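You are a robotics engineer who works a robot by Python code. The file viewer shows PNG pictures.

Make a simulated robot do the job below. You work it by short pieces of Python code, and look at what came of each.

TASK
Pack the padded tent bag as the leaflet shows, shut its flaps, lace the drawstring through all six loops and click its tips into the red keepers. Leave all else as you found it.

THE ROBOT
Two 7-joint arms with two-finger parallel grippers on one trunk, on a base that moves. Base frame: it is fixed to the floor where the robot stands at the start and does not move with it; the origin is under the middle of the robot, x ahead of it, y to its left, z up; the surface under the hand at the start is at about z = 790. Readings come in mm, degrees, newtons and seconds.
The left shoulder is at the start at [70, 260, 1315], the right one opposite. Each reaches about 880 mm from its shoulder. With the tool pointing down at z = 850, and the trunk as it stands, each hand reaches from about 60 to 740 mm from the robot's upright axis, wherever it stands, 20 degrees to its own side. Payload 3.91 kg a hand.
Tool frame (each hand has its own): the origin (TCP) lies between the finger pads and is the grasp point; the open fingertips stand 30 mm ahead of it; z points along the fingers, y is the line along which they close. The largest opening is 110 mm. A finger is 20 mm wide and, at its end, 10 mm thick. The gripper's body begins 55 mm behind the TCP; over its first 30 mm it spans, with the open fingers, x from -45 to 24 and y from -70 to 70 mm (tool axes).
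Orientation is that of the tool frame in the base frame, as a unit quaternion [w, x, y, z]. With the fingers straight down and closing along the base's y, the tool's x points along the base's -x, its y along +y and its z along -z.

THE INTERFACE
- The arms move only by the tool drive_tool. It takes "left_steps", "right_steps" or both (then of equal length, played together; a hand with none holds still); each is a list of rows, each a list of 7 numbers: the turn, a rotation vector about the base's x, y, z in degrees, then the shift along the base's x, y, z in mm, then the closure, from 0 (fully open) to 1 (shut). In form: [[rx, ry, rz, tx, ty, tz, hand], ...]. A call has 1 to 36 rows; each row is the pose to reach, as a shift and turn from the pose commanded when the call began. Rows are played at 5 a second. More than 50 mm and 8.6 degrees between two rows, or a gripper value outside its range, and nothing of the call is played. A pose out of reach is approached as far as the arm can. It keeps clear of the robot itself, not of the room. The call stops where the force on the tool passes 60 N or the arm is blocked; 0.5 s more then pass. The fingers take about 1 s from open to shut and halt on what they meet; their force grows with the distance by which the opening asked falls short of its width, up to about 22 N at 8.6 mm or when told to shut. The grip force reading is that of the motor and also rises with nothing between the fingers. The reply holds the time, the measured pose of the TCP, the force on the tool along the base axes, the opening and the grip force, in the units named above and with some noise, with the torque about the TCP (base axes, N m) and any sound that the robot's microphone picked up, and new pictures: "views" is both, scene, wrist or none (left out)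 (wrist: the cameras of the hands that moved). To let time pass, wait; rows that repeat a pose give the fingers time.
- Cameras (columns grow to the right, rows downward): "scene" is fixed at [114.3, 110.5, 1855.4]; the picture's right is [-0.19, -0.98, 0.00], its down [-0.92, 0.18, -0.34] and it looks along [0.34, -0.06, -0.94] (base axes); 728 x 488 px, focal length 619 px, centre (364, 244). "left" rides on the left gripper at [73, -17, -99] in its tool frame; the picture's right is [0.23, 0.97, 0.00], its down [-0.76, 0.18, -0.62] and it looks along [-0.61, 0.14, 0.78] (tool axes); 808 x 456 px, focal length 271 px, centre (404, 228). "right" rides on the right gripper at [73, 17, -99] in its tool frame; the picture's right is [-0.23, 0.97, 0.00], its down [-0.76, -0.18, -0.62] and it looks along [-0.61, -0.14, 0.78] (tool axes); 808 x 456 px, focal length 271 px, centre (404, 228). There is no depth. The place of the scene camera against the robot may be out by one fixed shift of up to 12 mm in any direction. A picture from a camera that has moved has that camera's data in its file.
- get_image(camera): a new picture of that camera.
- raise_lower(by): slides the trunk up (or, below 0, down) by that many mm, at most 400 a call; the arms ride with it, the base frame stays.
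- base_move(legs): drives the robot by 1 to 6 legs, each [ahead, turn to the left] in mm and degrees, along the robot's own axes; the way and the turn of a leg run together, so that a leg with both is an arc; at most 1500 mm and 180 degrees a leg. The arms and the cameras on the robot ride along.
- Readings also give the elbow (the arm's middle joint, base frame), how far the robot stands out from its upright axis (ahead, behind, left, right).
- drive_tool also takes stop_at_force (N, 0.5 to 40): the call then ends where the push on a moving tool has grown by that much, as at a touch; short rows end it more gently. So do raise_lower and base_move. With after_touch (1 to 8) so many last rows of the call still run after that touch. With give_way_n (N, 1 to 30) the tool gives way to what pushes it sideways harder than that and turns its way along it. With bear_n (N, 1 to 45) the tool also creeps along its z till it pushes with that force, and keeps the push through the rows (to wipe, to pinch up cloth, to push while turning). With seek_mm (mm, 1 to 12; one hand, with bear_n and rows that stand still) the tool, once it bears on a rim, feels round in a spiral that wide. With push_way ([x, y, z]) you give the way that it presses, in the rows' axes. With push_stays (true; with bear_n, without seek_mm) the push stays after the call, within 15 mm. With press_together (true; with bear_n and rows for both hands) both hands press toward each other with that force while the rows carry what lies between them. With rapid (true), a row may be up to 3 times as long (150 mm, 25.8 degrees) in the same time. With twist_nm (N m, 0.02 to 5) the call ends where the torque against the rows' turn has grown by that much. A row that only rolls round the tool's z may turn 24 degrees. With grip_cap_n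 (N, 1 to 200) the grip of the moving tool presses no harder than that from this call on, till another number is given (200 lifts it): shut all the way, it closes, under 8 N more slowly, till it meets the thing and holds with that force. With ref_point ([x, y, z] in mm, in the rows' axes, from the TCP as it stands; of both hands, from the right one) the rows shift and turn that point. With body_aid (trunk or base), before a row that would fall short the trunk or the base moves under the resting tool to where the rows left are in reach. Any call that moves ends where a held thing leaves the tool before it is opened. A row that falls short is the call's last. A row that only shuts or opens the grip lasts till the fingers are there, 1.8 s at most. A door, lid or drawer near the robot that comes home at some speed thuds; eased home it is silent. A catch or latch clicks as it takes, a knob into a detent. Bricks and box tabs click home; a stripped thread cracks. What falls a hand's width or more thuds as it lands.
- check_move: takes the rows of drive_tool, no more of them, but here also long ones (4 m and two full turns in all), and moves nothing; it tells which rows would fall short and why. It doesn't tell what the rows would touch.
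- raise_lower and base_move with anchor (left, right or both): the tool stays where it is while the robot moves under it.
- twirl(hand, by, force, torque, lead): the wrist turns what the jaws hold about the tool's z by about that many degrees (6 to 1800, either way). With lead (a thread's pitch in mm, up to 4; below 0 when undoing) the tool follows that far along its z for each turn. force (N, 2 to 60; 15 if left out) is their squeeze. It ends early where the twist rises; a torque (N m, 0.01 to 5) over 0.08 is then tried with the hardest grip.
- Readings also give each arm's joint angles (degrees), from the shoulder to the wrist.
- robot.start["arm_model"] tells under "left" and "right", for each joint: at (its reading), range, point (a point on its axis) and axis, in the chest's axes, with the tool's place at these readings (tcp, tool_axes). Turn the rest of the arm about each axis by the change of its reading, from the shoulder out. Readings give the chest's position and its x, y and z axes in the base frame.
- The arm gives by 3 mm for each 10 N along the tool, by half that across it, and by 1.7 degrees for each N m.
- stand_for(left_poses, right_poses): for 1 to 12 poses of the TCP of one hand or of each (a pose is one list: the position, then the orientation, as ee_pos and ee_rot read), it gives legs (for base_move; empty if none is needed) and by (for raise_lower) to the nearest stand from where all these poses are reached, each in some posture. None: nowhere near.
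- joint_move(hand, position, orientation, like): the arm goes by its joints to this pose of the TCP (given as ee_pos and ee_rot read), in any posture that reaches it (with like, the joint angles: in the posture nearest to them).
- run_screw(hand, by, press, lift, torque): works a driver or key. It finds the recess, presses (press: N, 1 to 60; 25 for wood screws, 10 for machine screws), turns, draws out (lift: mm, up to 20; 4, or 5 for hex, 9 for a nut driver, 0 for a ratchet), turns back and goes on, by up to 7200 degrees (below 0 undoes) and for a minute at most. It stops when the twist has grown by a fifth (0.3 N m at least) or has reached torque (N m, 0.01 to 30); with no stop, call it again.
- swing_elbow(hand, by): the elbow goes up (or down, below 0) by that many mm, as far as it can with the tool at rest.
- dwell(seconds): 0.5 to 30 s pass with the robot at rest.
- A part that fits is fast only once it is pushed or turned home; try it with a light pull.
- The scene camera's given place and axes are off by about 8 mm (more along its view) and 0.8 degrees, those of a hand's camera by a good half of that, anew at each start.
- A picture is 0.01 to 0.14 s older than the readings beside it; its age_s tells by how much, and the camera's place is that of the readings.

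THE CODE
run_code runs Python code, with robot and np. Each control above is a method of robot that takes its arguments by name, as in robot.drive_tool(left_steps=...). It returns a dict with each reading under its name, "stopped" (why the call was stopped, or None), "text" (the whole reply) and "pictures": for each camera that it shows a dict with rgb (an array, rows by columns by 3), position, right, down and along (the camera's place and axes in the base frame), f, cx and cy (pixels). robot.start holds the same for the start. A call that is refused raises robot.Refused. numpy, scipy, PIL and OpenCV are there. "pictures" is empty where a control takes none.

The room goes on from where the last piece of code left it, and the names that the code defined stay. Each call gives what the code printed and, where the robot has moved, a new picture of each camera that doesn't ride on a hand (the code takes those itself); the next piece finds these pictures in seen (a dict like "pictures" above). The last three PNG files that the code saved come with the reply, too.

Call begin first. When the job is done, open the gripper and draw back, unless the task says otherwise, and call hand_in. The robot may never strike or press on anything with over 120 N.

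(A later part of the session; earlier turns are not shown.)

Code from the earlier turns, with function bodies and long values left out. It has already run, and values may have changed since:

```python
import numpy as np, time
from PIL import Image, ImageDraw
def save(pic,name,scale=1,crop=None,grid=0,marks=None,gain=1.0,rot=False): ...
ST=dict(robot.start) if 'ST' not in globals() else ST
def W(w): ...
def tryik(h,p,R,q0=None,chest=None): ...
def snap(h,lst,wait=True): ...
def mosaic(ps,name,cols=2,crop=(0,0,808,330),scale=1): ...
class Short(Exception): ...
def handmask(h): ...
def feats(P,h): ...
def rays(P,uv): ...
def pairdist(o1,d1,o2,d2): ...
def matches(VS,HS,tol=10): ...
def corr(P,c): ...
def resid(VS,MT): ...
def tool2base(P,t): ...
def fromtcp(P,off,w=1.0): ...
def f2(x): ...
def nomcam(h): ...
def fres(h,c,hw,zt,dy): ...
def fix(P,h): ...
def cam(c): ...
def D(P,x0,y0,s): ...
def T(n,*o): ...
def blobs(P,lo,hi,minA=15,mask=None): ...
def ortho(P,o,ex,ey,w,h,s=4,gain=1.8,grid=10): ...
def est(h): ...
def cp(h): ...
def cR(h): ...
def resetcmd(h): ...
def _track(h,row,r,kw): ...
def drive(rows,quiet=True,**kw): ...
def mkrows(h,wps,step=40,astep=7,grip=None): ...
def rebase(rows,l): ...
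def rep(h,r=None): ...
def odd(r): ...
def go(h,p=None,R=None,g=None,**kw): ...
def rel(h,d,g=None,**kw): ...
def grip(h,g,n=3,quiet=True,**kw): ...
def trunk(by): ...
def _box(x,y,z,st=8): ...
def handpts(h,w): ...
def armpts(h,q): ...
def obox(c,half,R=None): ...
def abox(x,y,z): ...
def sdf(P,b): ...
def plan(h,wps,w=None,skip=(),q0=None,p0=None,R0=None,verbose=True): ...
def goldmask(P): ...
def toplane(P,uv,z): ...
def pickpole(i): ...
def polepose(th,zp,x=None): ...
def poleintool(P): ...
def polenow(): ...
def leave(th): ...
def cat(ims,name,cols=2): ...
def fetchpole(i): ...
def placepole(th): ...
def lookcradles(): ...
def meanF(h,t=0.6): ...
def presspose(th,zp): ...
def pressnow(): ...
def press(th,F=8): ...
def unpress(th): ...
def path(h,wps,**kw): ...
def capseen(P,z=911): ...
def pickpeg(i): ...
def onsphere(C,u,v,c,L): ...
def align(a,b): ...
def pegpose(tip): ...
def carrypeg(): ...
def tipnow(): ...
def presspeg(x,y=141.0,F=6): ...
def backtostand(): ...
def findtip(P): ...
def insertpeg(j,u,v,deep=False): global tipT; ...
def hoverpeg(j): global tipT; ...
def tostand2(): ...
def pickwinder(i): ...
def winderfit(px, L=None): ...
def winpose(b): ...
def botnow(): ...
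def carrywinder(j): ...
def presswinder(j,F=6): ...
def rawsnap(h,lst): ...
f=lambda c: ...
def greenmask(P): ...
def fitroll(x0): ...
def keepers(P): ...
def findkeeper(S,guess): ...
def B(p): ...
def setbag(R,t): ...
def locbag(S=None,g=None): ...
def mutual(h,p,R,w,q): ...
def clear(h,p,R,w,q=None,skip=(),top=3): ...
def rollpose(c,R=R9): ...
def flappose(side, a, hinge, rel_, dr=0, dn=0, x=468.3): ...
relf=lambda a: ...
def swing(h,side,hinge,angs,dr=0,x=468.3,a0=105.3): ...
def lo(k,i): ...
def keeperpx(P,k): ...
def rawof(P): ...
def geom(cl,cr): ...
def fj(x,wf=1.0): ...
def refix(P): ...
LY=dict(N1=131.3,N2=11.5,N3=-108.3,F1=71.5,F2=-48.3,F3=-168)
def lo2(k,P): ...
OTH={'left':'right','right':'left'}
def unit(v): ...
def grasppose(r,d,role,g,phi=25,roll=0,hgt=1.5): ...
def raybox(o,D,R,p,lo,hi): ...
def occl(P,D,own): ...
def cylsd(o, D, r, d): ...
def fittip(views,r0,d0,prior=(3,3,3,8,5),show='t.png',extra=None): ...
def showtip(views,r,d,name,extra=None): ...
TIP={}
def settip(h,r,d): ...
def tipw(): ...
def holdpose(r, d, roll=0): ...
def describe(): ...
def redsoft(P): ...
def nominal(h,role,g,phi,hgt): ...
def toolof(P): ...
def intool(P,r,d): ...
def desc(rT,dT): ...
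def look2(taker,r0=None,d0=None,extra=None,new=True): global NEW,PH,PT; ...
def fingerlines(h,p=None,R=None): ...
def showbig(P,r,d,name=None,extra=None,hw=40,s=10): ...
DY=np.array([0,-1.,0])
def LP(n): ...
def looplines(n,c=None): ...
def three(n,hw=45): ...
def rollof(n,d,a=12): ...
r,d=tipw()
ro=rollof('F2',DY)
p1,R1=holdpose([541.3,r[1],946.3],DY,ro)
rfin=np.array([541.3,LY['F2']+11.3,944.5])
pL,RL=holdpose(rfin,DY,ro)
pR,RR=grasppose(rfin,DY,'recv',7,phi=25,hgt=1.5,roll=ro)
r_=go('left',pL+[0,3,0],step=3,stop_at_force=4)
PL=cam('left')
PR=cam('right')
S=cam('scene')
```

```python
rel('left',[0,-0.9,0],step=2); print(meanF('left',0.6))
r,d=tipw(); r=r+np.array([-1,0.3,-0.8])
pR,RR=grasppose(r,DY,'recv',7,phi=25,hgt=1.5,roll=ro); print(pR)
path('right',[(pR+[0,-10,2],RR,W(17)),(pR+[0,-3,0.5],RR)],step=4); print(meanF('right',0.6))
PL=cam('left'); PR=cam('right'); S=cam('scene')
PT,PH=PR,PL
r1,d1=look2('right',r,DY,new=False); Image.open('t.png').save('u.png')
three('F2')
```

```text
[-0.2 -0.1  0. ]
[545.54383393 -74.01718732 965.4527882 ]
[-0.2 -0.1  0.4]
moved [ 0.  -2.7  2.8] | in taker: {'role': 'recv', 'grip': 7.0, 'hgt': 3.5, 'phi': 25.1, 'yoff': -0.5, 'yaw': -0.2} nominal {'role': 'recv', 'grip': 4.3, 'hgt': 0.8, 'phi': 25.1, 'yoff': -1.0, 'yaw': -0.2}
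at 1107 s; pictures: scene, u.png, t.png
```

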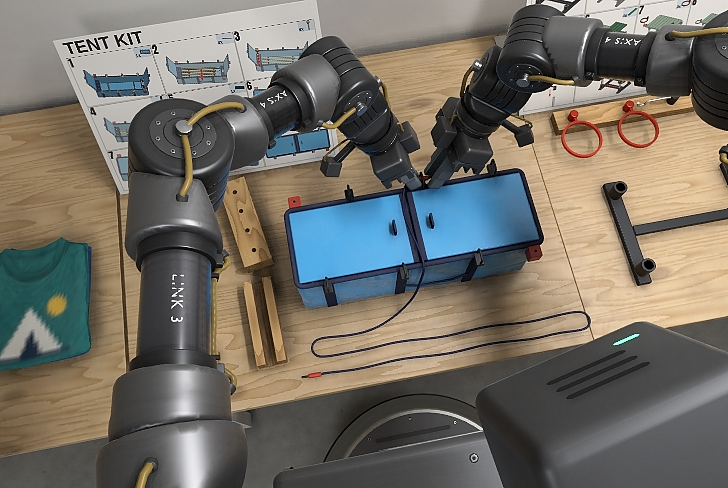

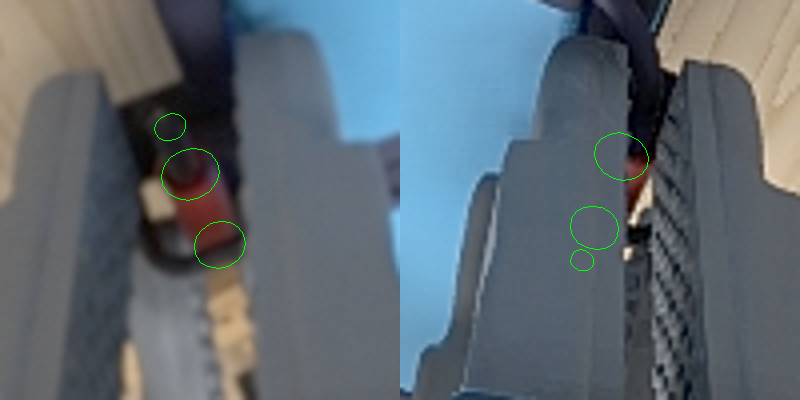

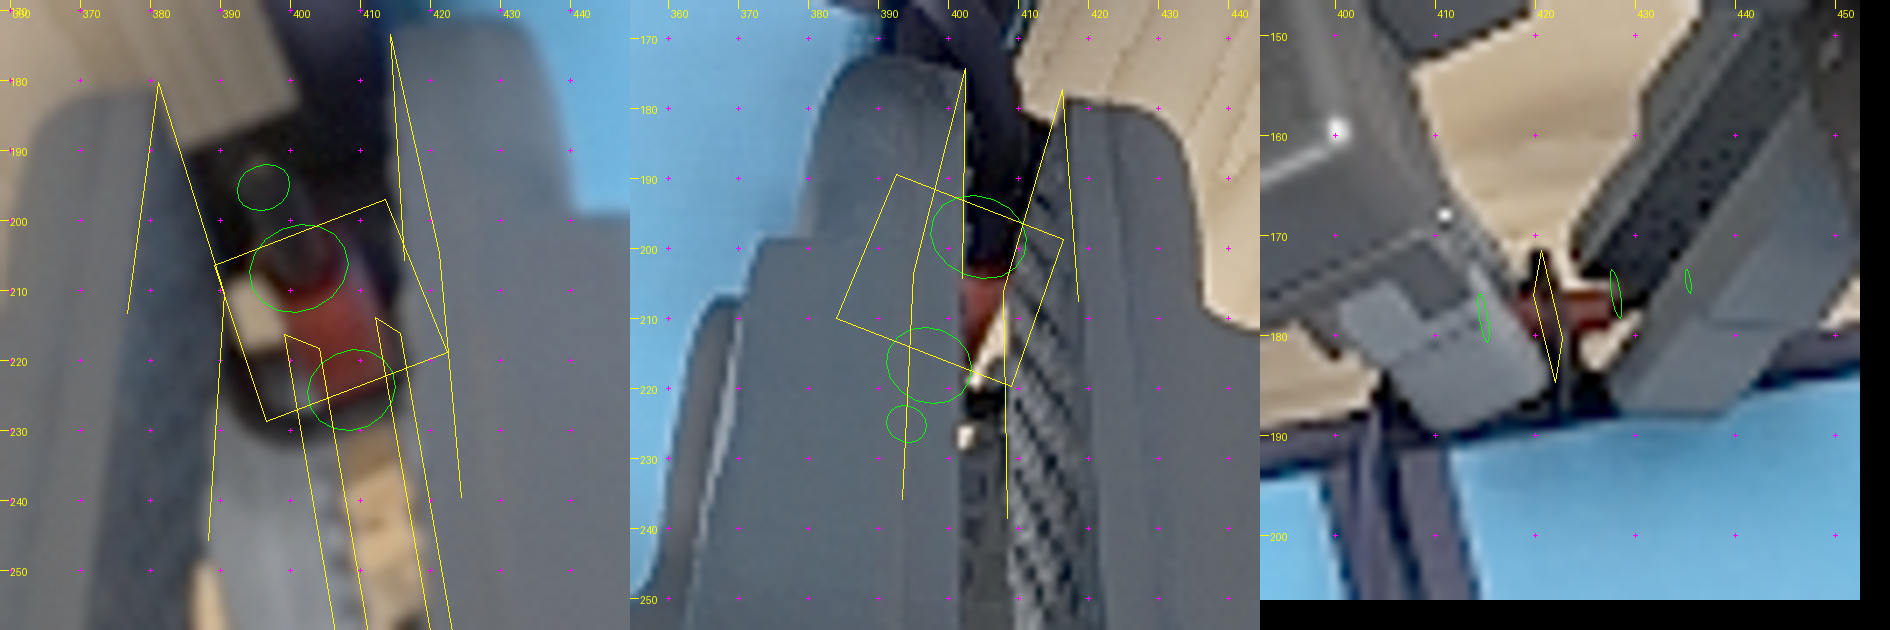

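```python
rel('right',[0.3,2.4,-0.6],step=2); print(meanF('right',0.6))
w=grip('right',1,n=4); rep('right'); rep('left'); print(meanF('right',0.6))
PL=cam('left'); PR=cam('right'); S=cam('scene')
print(desc(*intool(PR,r,DY)))
three('F2')
```

```text
[-1.   0.   0.5]
right pos [545.2 -74.3 964.4] z [-0.19  0.42 -0.89] F [2.3, -1.0, 1.4] w 6.4 q [  84   17 -112   75  -49   22   66]
left pos [547.  -25.2 967.1] z [-0.19 -0.41 -0.89] F [-0.2, 0.1, -0.6] w 6.8 q [  83    3 -111   65  -50   23   70]
[ 1.8 -1.2  1.4]
{'role': 'recv', 'grip': 6.3, 'hgt': 3.1, 'phi': 25.0, 'yoff': 0.0, 'yaw': -0.1}
at 1110 s; pictures: scene, t.png
```

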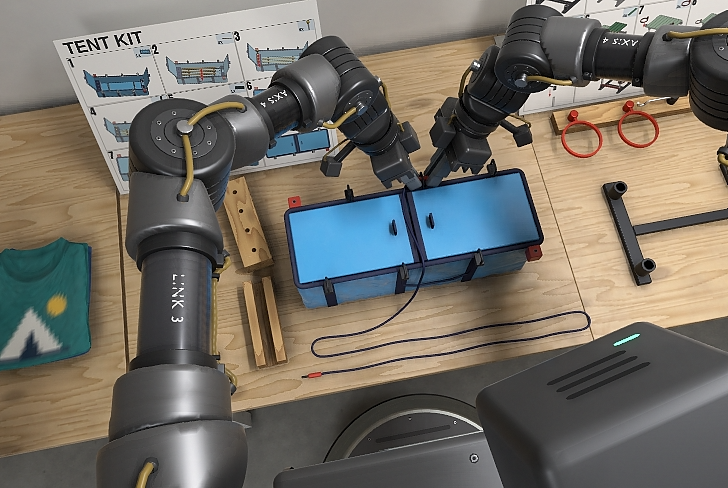

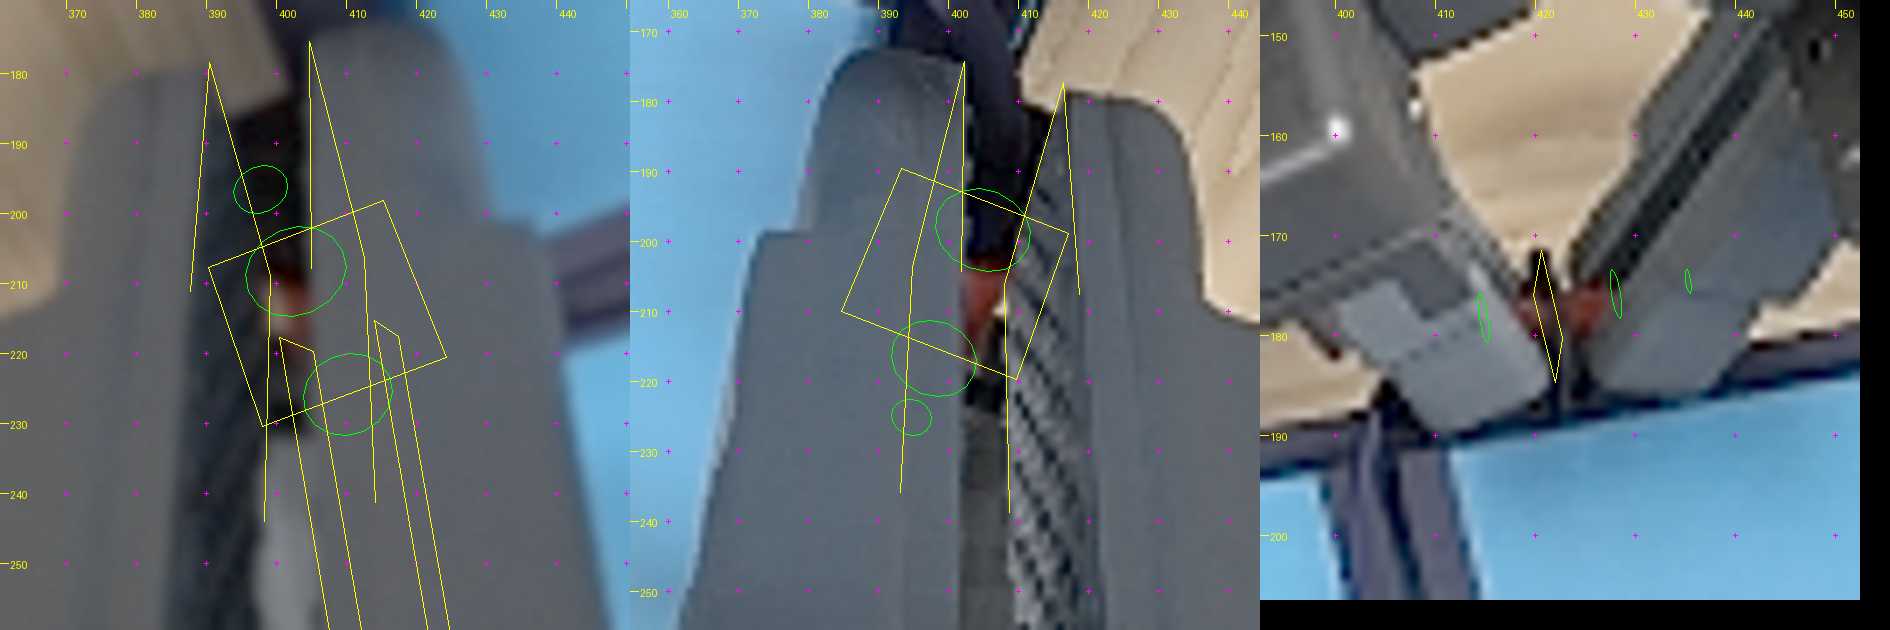

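```python
grip('left',W(16),n=3); print(meanF('right',0.5))
nominal('right','recv',6.3,25,2.2)
rel('left',[2,6,8],step=5); rel('left',[4,25,40],step=20)
rel('right',[0.5,-3,1.2],step=3); print(meanF('right',0.5))
rel('right',[0,-22,0.5],step=6,stop_at_force=6); print(meanF('right',0.5))
PL=cam('left'); PR=cam('right'); S=cam('scene'); print(tipw())
three('F2')
```

```text
[ 0.6 -0.8  2.3]
[ 0.5  0.5 -0.4]
[-0.8 -0.5 -0.1]
(array([541.54404364, -61.8053922 , 946.34144377]), array([-0.00096831, -0.99999947, -0.0003394 ]))
at 1117 s; pictures: scene, t.png
```

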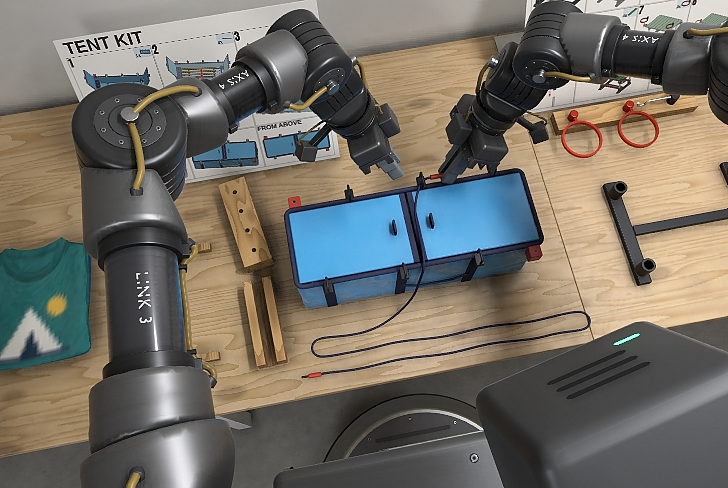

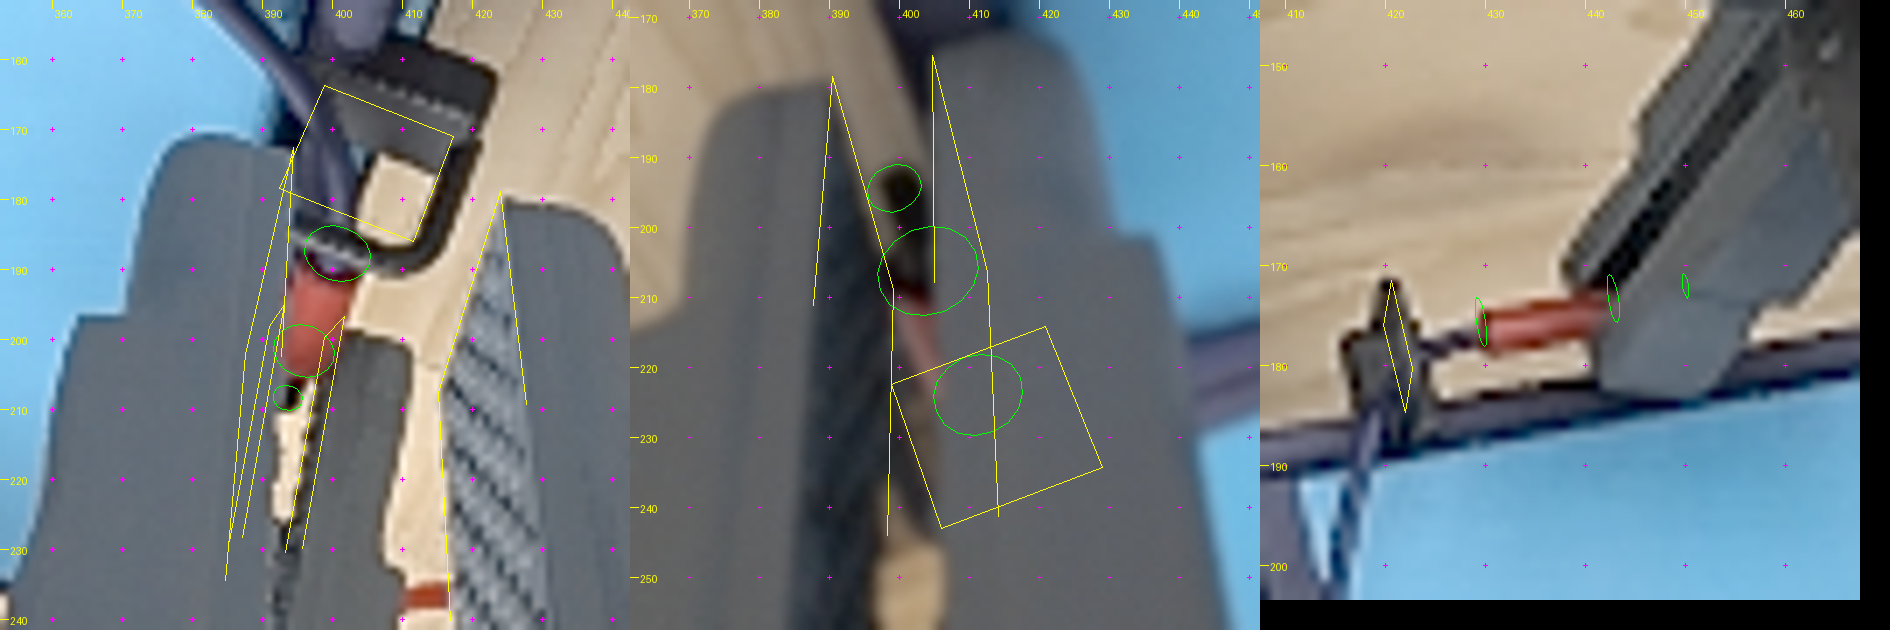

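```python
r,d=tipw()
def carry(wps,**kw):
    h=TIP['h']; return path(h,[holdpose(*w) for w in wps],**kw)
def pcarry(wps,**kw):
    h=TIP['h']; return plan(h,[holdpose(*w) for w in wps],w=8,**kw)
pcarry([((541,-85,955),DY,ro),((540,-112,978),DY,ro),((540,-104,978),DY,ro)])
carry([((541,-85,955),DY,ro),((540,-112,978),DY,ro)],step=8,stop_at_force=6); print(meanF('right',0.5))
carry([((540,-104,978),DY,ro)],step=8)
r,d=tipw()
pL,RL=grasppose(r,d,'push',9,phi=25,roll=ro,hgt=1.5)
plan('left',[(pL+[0,25,20],RL),(pL+[0,10,5],RL),(pL,RL)],w=20)
path('left',[(pL+[0,25,20],RL,W(20)),(pL+[0,12,4],RL)],step=15)
PL=cam('left'); PR=cam('right'); S=cam('scene'); print(tipw())
three(None)
```

```text
[ 545. -122.  975.] ikerr 0.0 [  85   23 -112   78  -50   23   63] [(13.6, 'finger', 'wallF'), (13.7, 'finger', 'lidR'), (36.2, 'finger', 'F3')]
[ 544. -149.  998.] ikerr 0.0 [  88   27 -112   82  -51   24   62] [(21.4, 'finger', 'F3'), (36.0, 'finger', 'lidR'), (36.0, 'finger', 'wallF')]
[ 544. -141.  998.] ikerr 0.1 [  88   26 -112   82  -51   24   63] [(28.6, 'finger', 'F3'), (36.0, 'finger', 'lidR'), (36.0, 'finger', 'wallF')]
[0.1 0.1 0.2]
[ 545.  -66. 1019.] ikerr 0.0 [  86    0 -107   65  -53   23   74] [(29.5, 'finger', 'F2'), (53.2, 'finger', 'F2b'), (55.6, 'finger', 'wallF')]
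[ 545.  -81. 1004.] ikerr 0.0 [  85   -3 -108   61  -52   24   73] [(17.6, 'hand', 'other'), (38.1, 'finger', 'F2'), (42.0, 'finger', 'wallF')]
[545. -91. 999.] ikerr 0.2 [  84   -5 -108   59  -52   24   73] [(7.0, 'hand', 'other'), (37.1, 'finger', 'lidR'), (37.4, 'finger', 'wallF')]
(array([ 540.18063426, -104.12283624,  977.76811457]), array([-0.00031174, -0.99999995, -0.00010917]))
at 1123 s; pictures: scene, t.png
```

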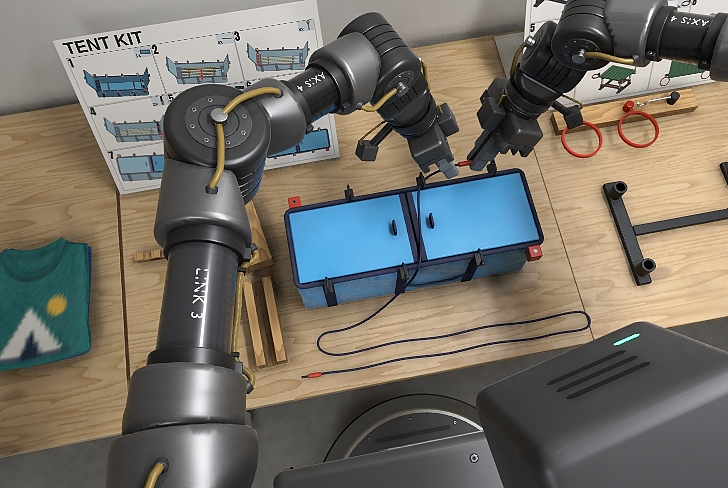

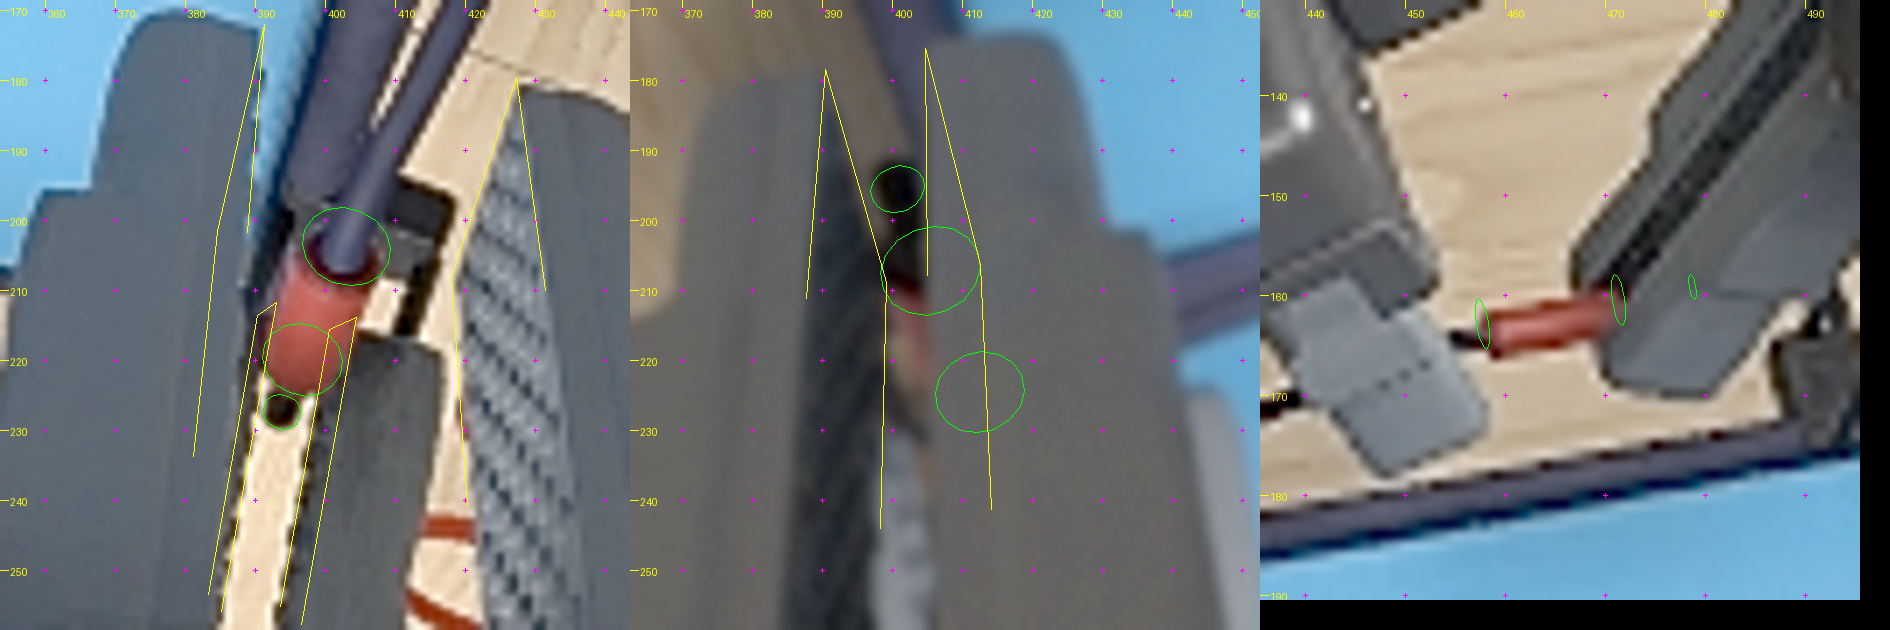

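```python
go('left',pL+[-0.4,-0.4,0],RL,step=4); print(meanF('left',0.5))
w=grip('left',1,n=4); print(w,meanF('left',0.5),ST['right_ft_force'])
assert 6<w<7.5
grip('right',W(20),n=3)
nominal('left','push',9,25,1.5)
rel('right',[0,-15,6],step=8)
PL=cam('left'); PR=cam('right'); S=cam('scene'); print(tipw())
three(None)
ro=rollof('N3',DY); rfin=np.array([395,LY['N3']+2.3+9,945.])
pL,RL=holdpose(rfin,DY,ro); pR,RR=grasppose(rfin,DY,'recv',7,phi=25,hgt=1.5,roll=ro)
plan('right',[(cp('right')+[-20,-25,25],cR('right')),(pR+[10,-45,50],RR),(pR+[0,-22,8],RR),(pR,RR)],w=20)
pcarry([((500,-115,975),DY,-5),((420,-115,970),DY,ro),((380,-100,965),DY,ro),(rfin+[0,34,12],DY,ro),(rfin+[0,32,0],DY,ro),(rfin,DY,ro)])
```

```text
[-0.6  0.2  0.6]
6.7 [ 0.9 -0.1  0.6] [-1.5, 0.0, -0.6]
(array([ 539.69320473, -104.63315069,  977.73823268]), array([-0.00147115, -0.99999888, -0.0002847 ]))
[ 524. -182. 1029.] ikerr 0.0 [  92   33 -113   91  -52   24   64] [(27.9, 'finger', 'F3'), (37.2, 'hand', 'other'), (51.9, 'finger', 'F3b')]
[ 401. -179. 1016.] ikerr 0.0 [  87   47 -113  132  -43  -24   70] [(40.5, 'finger', 'F3'), (51.4, 'hand', 'other'), (60.1, 'finger', 'lidR')]
[ 391. -156.  974.] ikerr 0.0 [  80   42 -114  129  -39  -30   67] [(12.4, 'finger', 'lidR'), (13.3, 'finger', 'wallN'), (23.1, 'finger', 'N3')]
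[ 391. -134.  966.] ikerr 0.0 [  79   38 -114  128  -39  -32   69] [(1.1, 'finger', 'N3'), (4.6, 'finger', 'lidR'), (5.3, 'finger', 'wallN')]
[ 502. -102.  996.] ikerr 0.1 [  84   -1 -106   78  -49    7   81] [(16.7, 'hand', 'other'), (30.9, 'finger', 'lidR'), (34.9, 'finger', 'wallF')]
[ 416. -102.  991.] ikerr 0.0 [  83   -1 -109  105  -50  -28   95] [(3.4, 'finger', 'N3'), (24.4, 'finger', 'lidR'), (25.4, 'finger', 'wallN')]
[376. -87. 986.] ikerr 0.0 [  82   -1 -110  113  -52  -34  101] [(3.6, 'finger', 'N3'), (25.0, 'finger', 'N3b'), (25.5, 'finger', 'wallN')]
[391. -50. 978.] ikerr 0.0 [  82    6 -112  115  -49  -34   95] [(15.2, 'finger', 'N3'), (21.7, 'finger', 'lidR'), (21.7, 'finger', 'wallN')]
[391. -52. 966.] ikerr 0.3 [  80    6 -112  113  -47  -34   93] [(4.6, 'finger', 'wallN'), (4.7, 'finger', 'lidR'), (29.1, 'finger', 'N3b')]
[391. -84. 966.] ikerr 0.0 [  80    1 -111  109  -48  -33   95] [(-1.1, 'finger', 'N3'), (4.7, 'finger', 'wallN'), (4.8, 'finger', 'lidR')]
at 1129 s; pictures: scene, t.png
```

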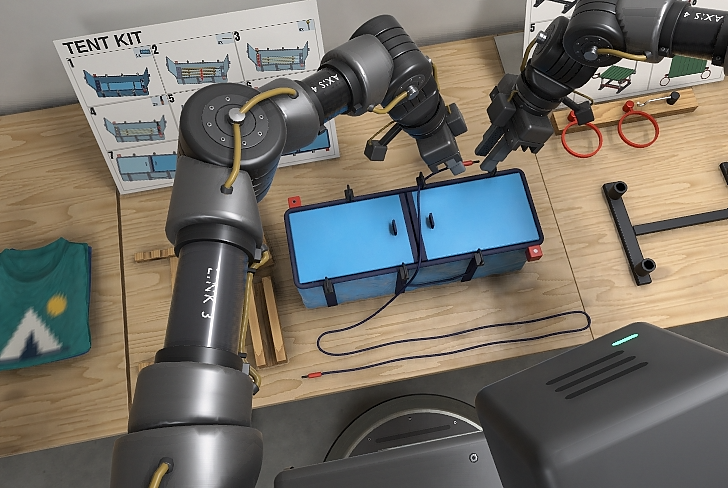

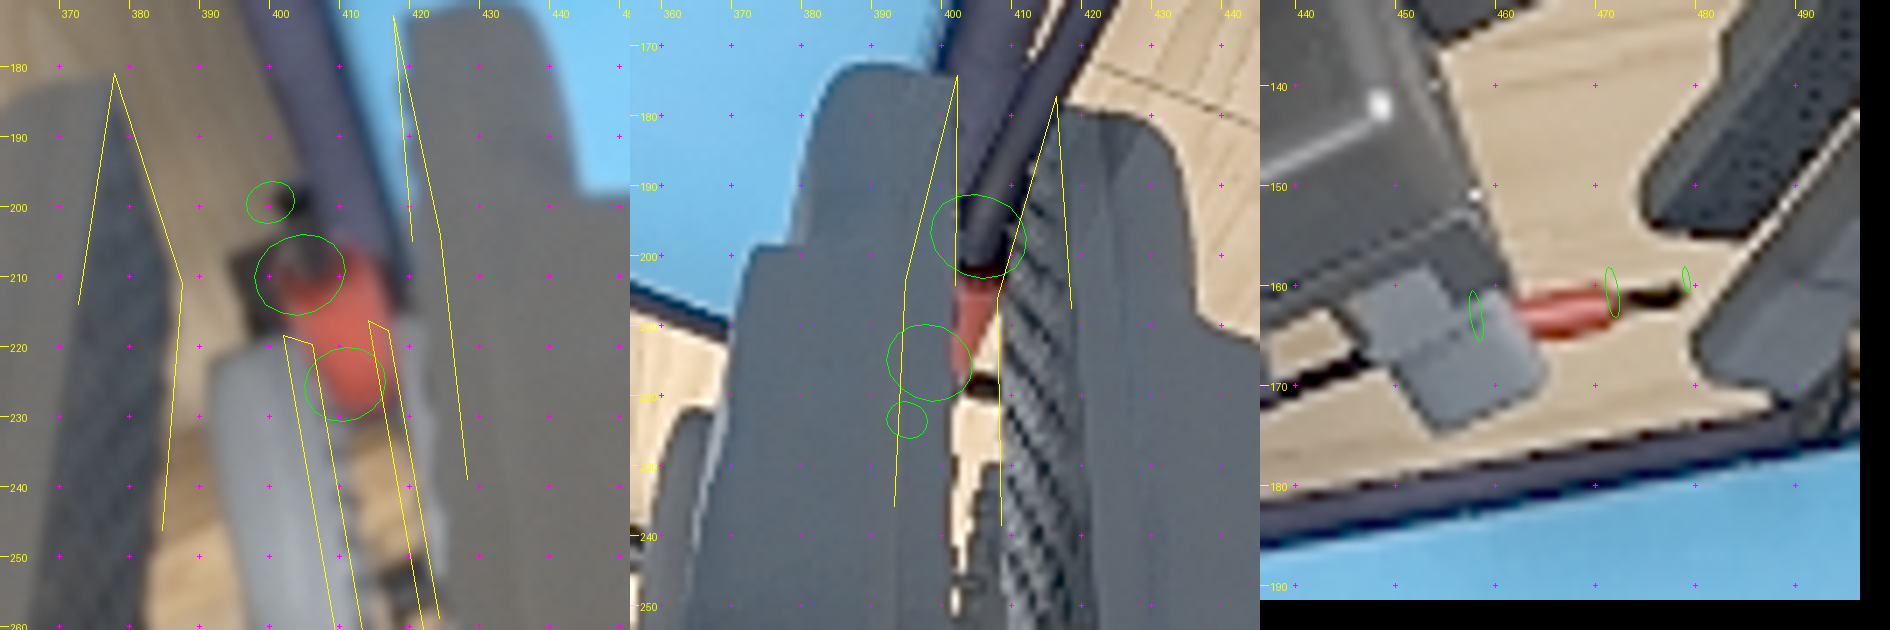

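```python
path('right',[(cp('right')+[-20,-25,25],cR('right')),(pR+[10,-60,60],RR)],step=25)
r_=carry([((500,-115,978),DY,-5),((430,-112,980),DY,ro)],step=12,stop_at_force=5); print(meanF('left',0.5))
if not r_['stopped']:
    r_=carry([((362,-85,980),DY,ro)],step=12,stop_at_force=5); print(meanF('left',0.5))
S=cam('scene'); save(S,'s.png',3,(250,120,620,420))
```

```text
[ 0.9 -0.3 -0.3]
[-0.1 -0.3  0.3]
at 1142 s; pictures: scene, s.png
```

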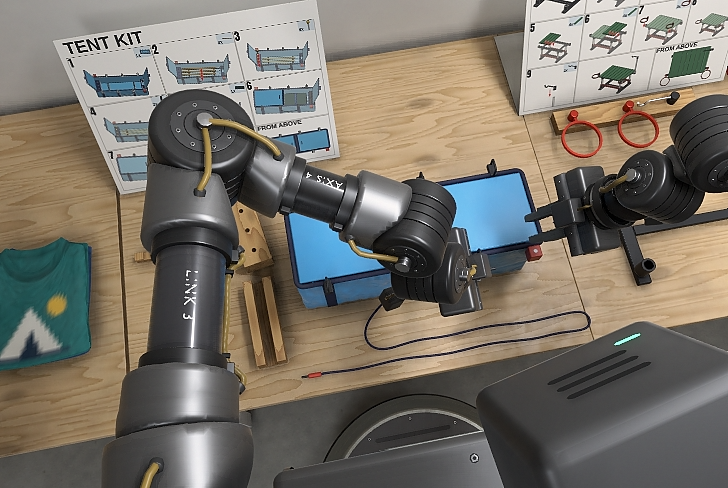

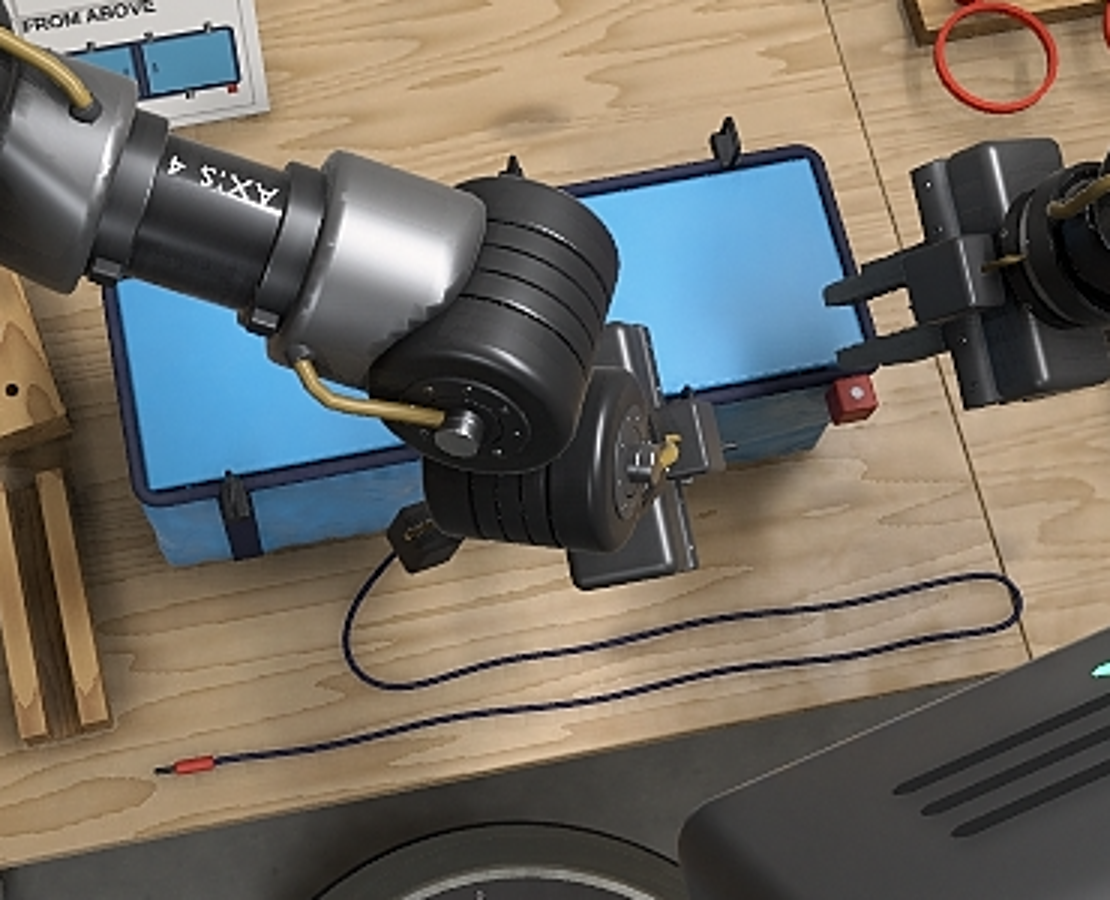

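```python
carry([((385,-70,972),DY,ro),(rfin+[0,33,14],DY,ro),(rfin+[0,32,3],DY,ro)],step=10,stop_at_force=5)
go('right',pR+[0,-20,5],RR,step=15)
print(meanF('left',0.5))
PL=cam('left'); PR=cam('right'); S=cam('scene'); print(tipw())
three('N3',hw=50)
cat([save(PL,None,1,gain=1.3),save(PR,None,1,gain=1.3)],'a.png',2)
```

```text
[ 0.9  0.7 -0.4]
(array([395.1729356 , -64.95798216, 948.10075031]), array([ 0.00037998, -0.99999992,  0.0001304 ]))
at 1146 s; pictures: scene, t.png, a.png
```

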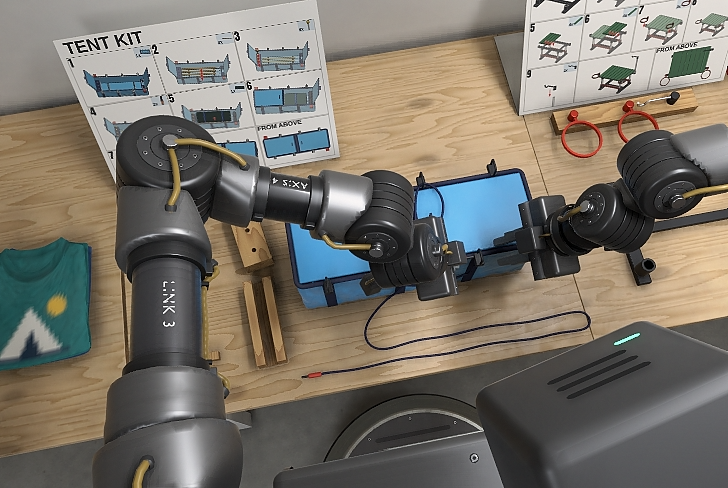

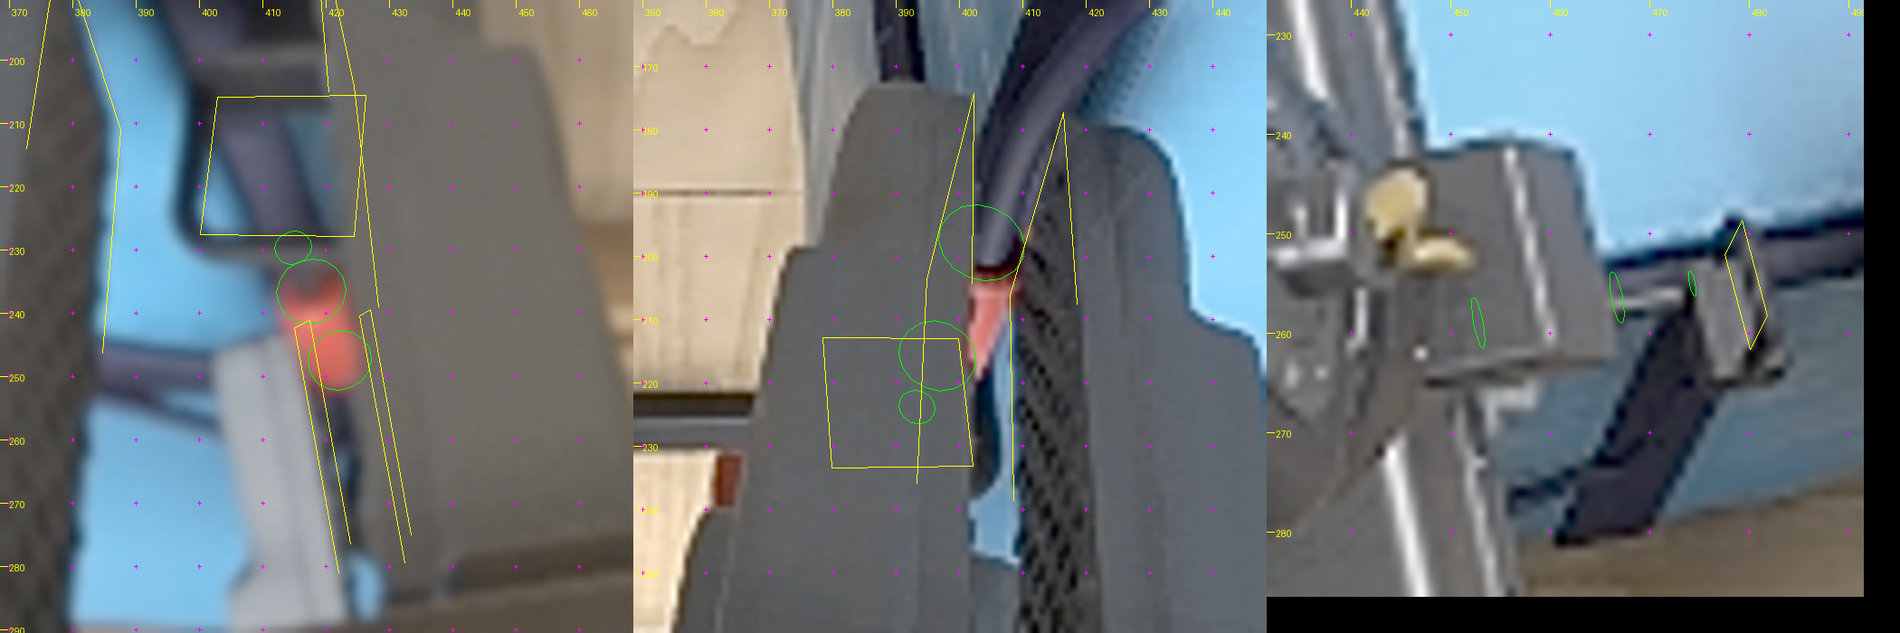

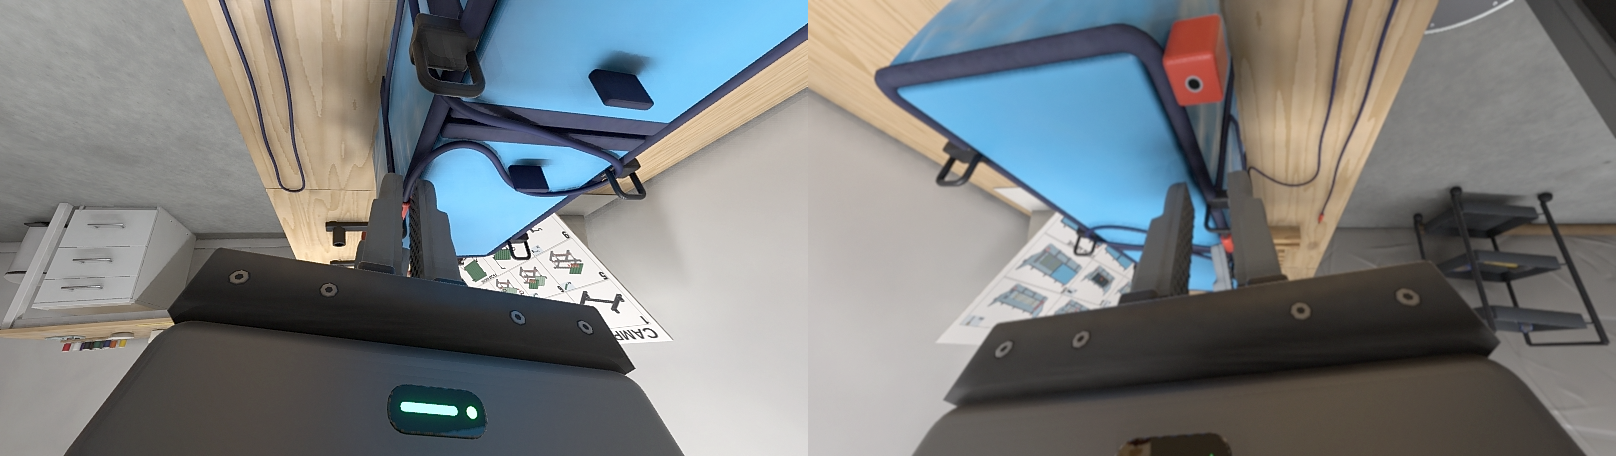

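```python
def pushin(rfin,d,ro,last=4.5):
    h=TIP['h']; d=np.array(d,float)
    carry([(rfin-d*29,d,ro)],step=3,stop_at_force=5)
    r_=carry([(rfin-d*last,d,ro)],step=4,stop_at_force=5)
    if r_['stopped']: print('stopped at',tipw()[0],meanF(h,0.6)); return False
    for i in range(3):
        rel(h,d*last/3,step=2); F=meanF(h,0.7); print(np.round(tipw()[0],1),F)
        if -F@d>1.3 or np.linalg.norm(F)>2.5: break
    return True
def shots():
    global PL,PR,S
    PL=cam('left'); PR=cam('right'); S=cam('scene')
rfin=np.array([395.8,LY['N3']+2.3+9,945.2])
pushin(rfin,DY,ro)
shots(); three('N3')
```

```text
[395.8 -94.  945.2] [1.1 0.2 0.2]
[395.9 -95.5 945.1] [0.  0.4 0.4]
[395.8 -97.1 945.1] [0.1 0.7 0.4]
at 1152 s; pictures: scene, t.png
```

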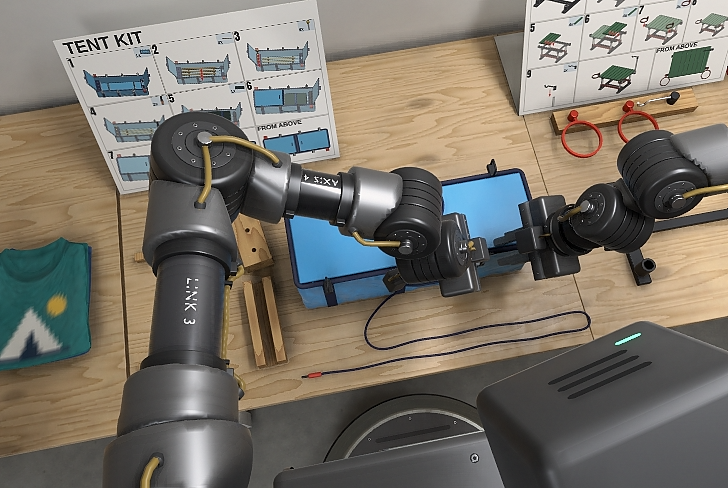

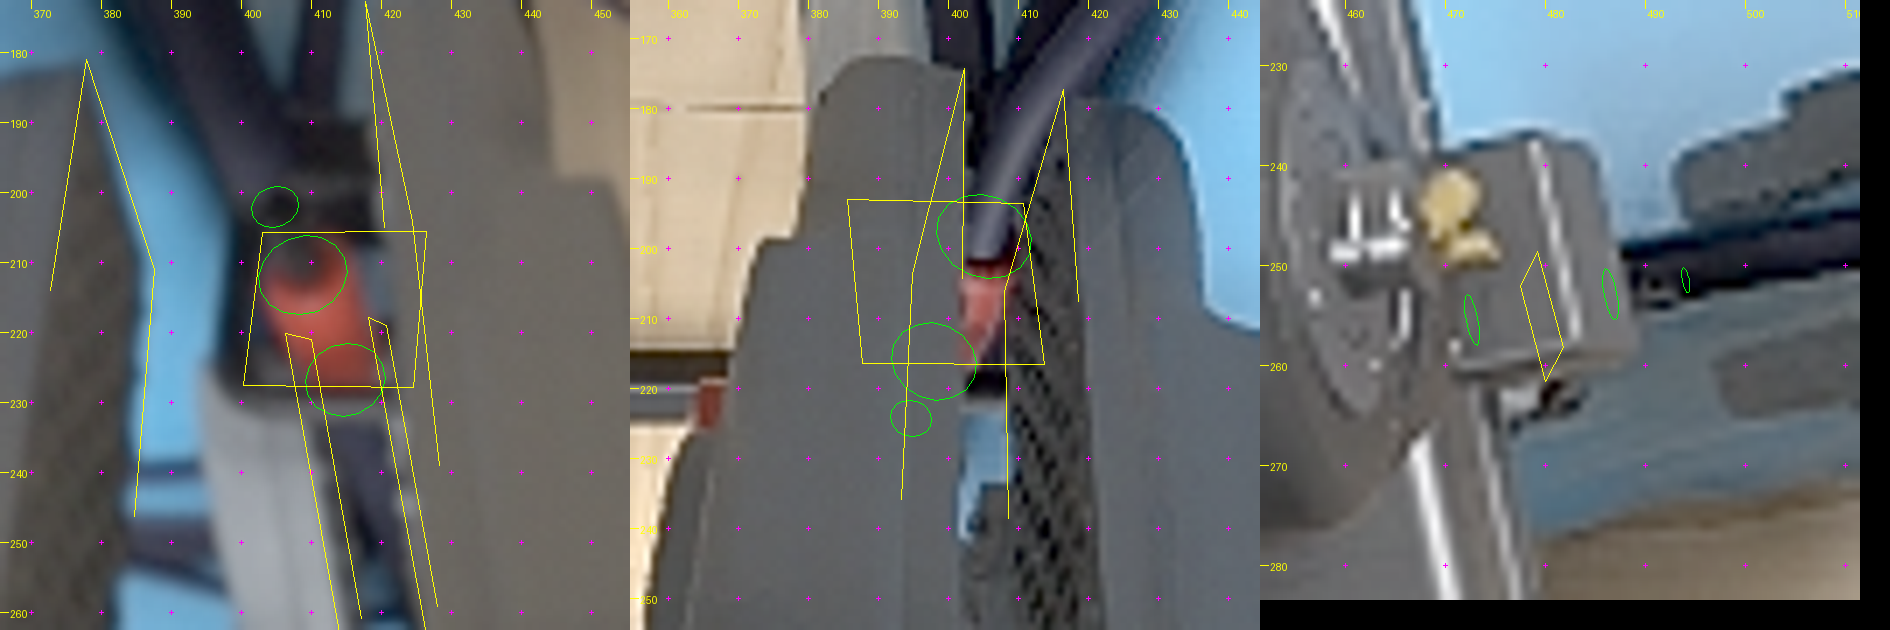

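```python
def receive(ro,off=(0,0,0),g=7.3):
    h=TIP['h']; o=OTH[h]; r,d=tipw(); d=unit([0,d[1],0]); r=r+np.array(off,float)
    p,R=grasppose(r,d,'recv',g,phi=25,hgt=1.5,roll=ro)
    r_=path(o,[(p+d*10+[0,0,2],R,W(17)),(p+d*3+[0,0,0.3],R)],step=4,stop_at_force=5); print(meanF(o,0.5))
    if r_['stopped']: return None
    for i in range(2):
        go(o,p+d*1.5*(1-i),R,step=2,check=False); F=meanF(o,0.6); print(F)
        if F@d>1.3 or np.linalg.norm(F)>2.5: break
    print(desc(cR(o).inv().apply(r-cp(o)),cR(o).inv().apply(d)))
    return r,d
rd=receive(ro)
shots(); three('N3')
```

```text
[ 0.1  0.6 -1. ]
[0.3 1.2 0.3]
[ 0.1  0.1 -0.4]
{'role': 'recv', 'grip': 7.2, 'hgt': 1.6, 'phi': 25.0, 'yoff': -0.1, 'yaw': -0.0}
at 1157 s; pictures: scene, t.png
```

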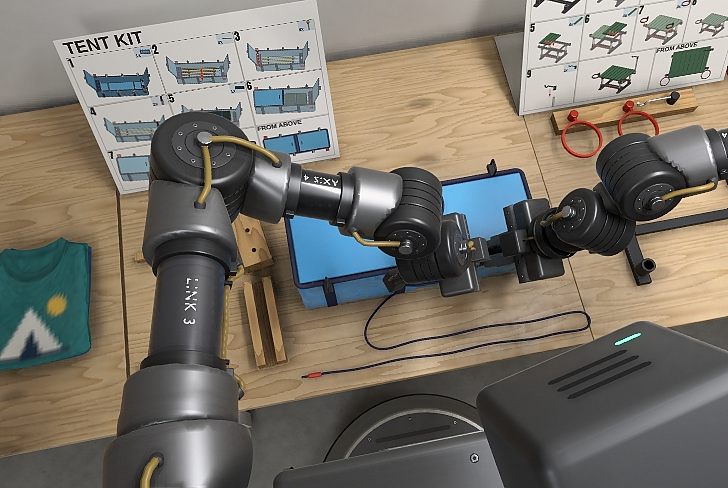

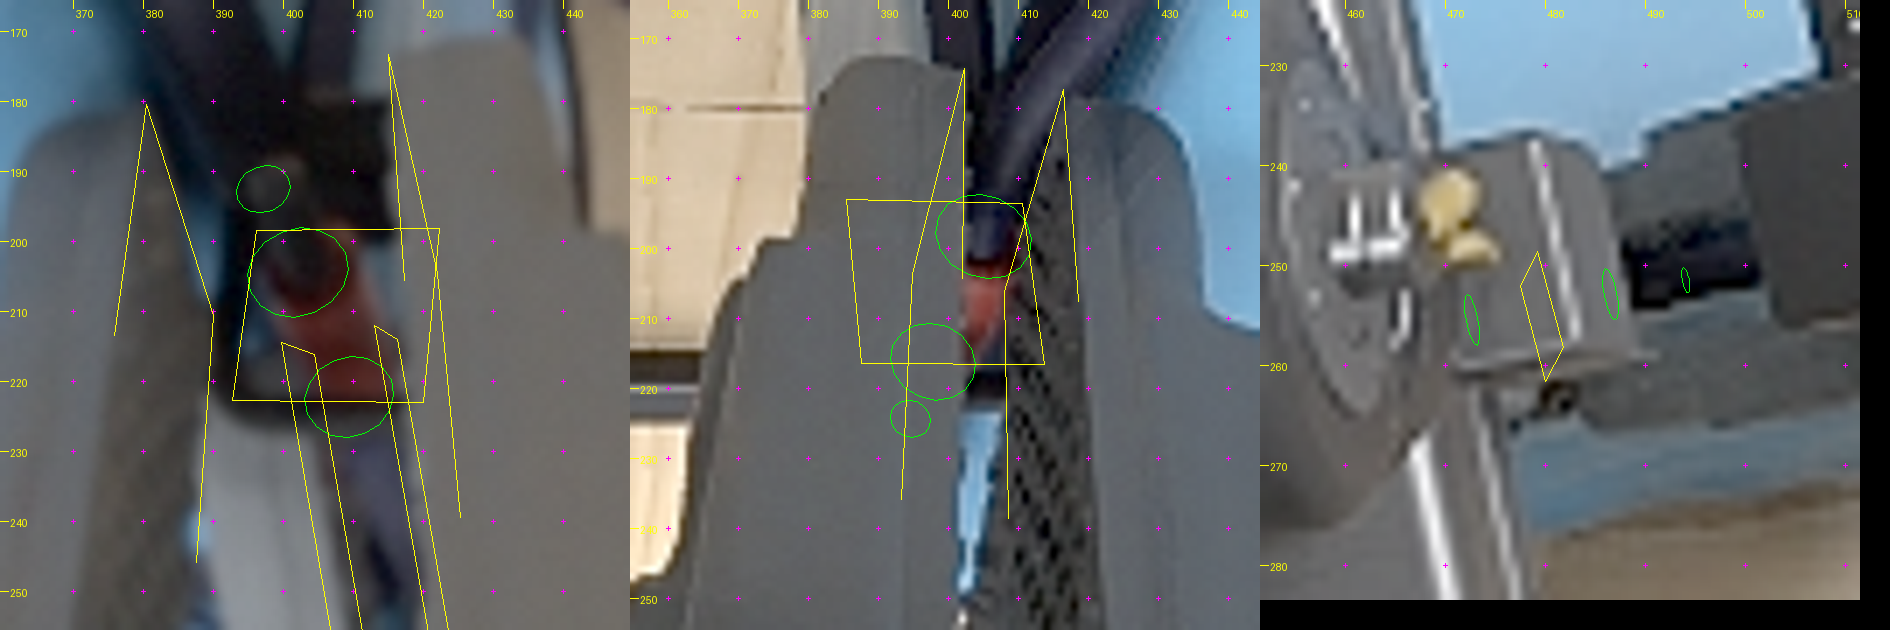

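```python
rel('right',[-0.6,0,-0.7],step=2)
def swap_pull(g=7.3,hgt=1.5,out=-1):
    h=TIP['h']; o=OTH[h]; d=unit([0,tipw()[1][1],0])
    w=grip(o,1,n=4); print('w',w,meanF(o,0.5),ST[h+'_ft_force'])
    assert 5.8<w<7.6
    grip(h,W(16),n=3); print(meanF(o,0.5),ST[o+'_width'])
    nominal(o,'recv',g,25,hgt)
    rel(h,-d*6+[out*2,0,8],step=5); rel(h,-d*20+[out*4,0,40],step=20)
    rel(o,d*3+[0,0,1.0],step=3); print(meanF(o,0.5))
    r_=rel(o,d*22+[0,0,0.5],step=6,stop_at_force=5); print(meanF(o,0.5))
swap_pull(7.6,1.5,-1)
shots(); three('N3')
```

```text
w 6.5 [ 1.1 -0.3  0.3] [-2.2, 0.0, -1.1]
[-0.7 -0.4 -0.1] 6.7
[ 0.6  0.8 -0.6]
[ 0.5  0.2 -0.1]
at 1166 s; pictures: scene, t.png
```

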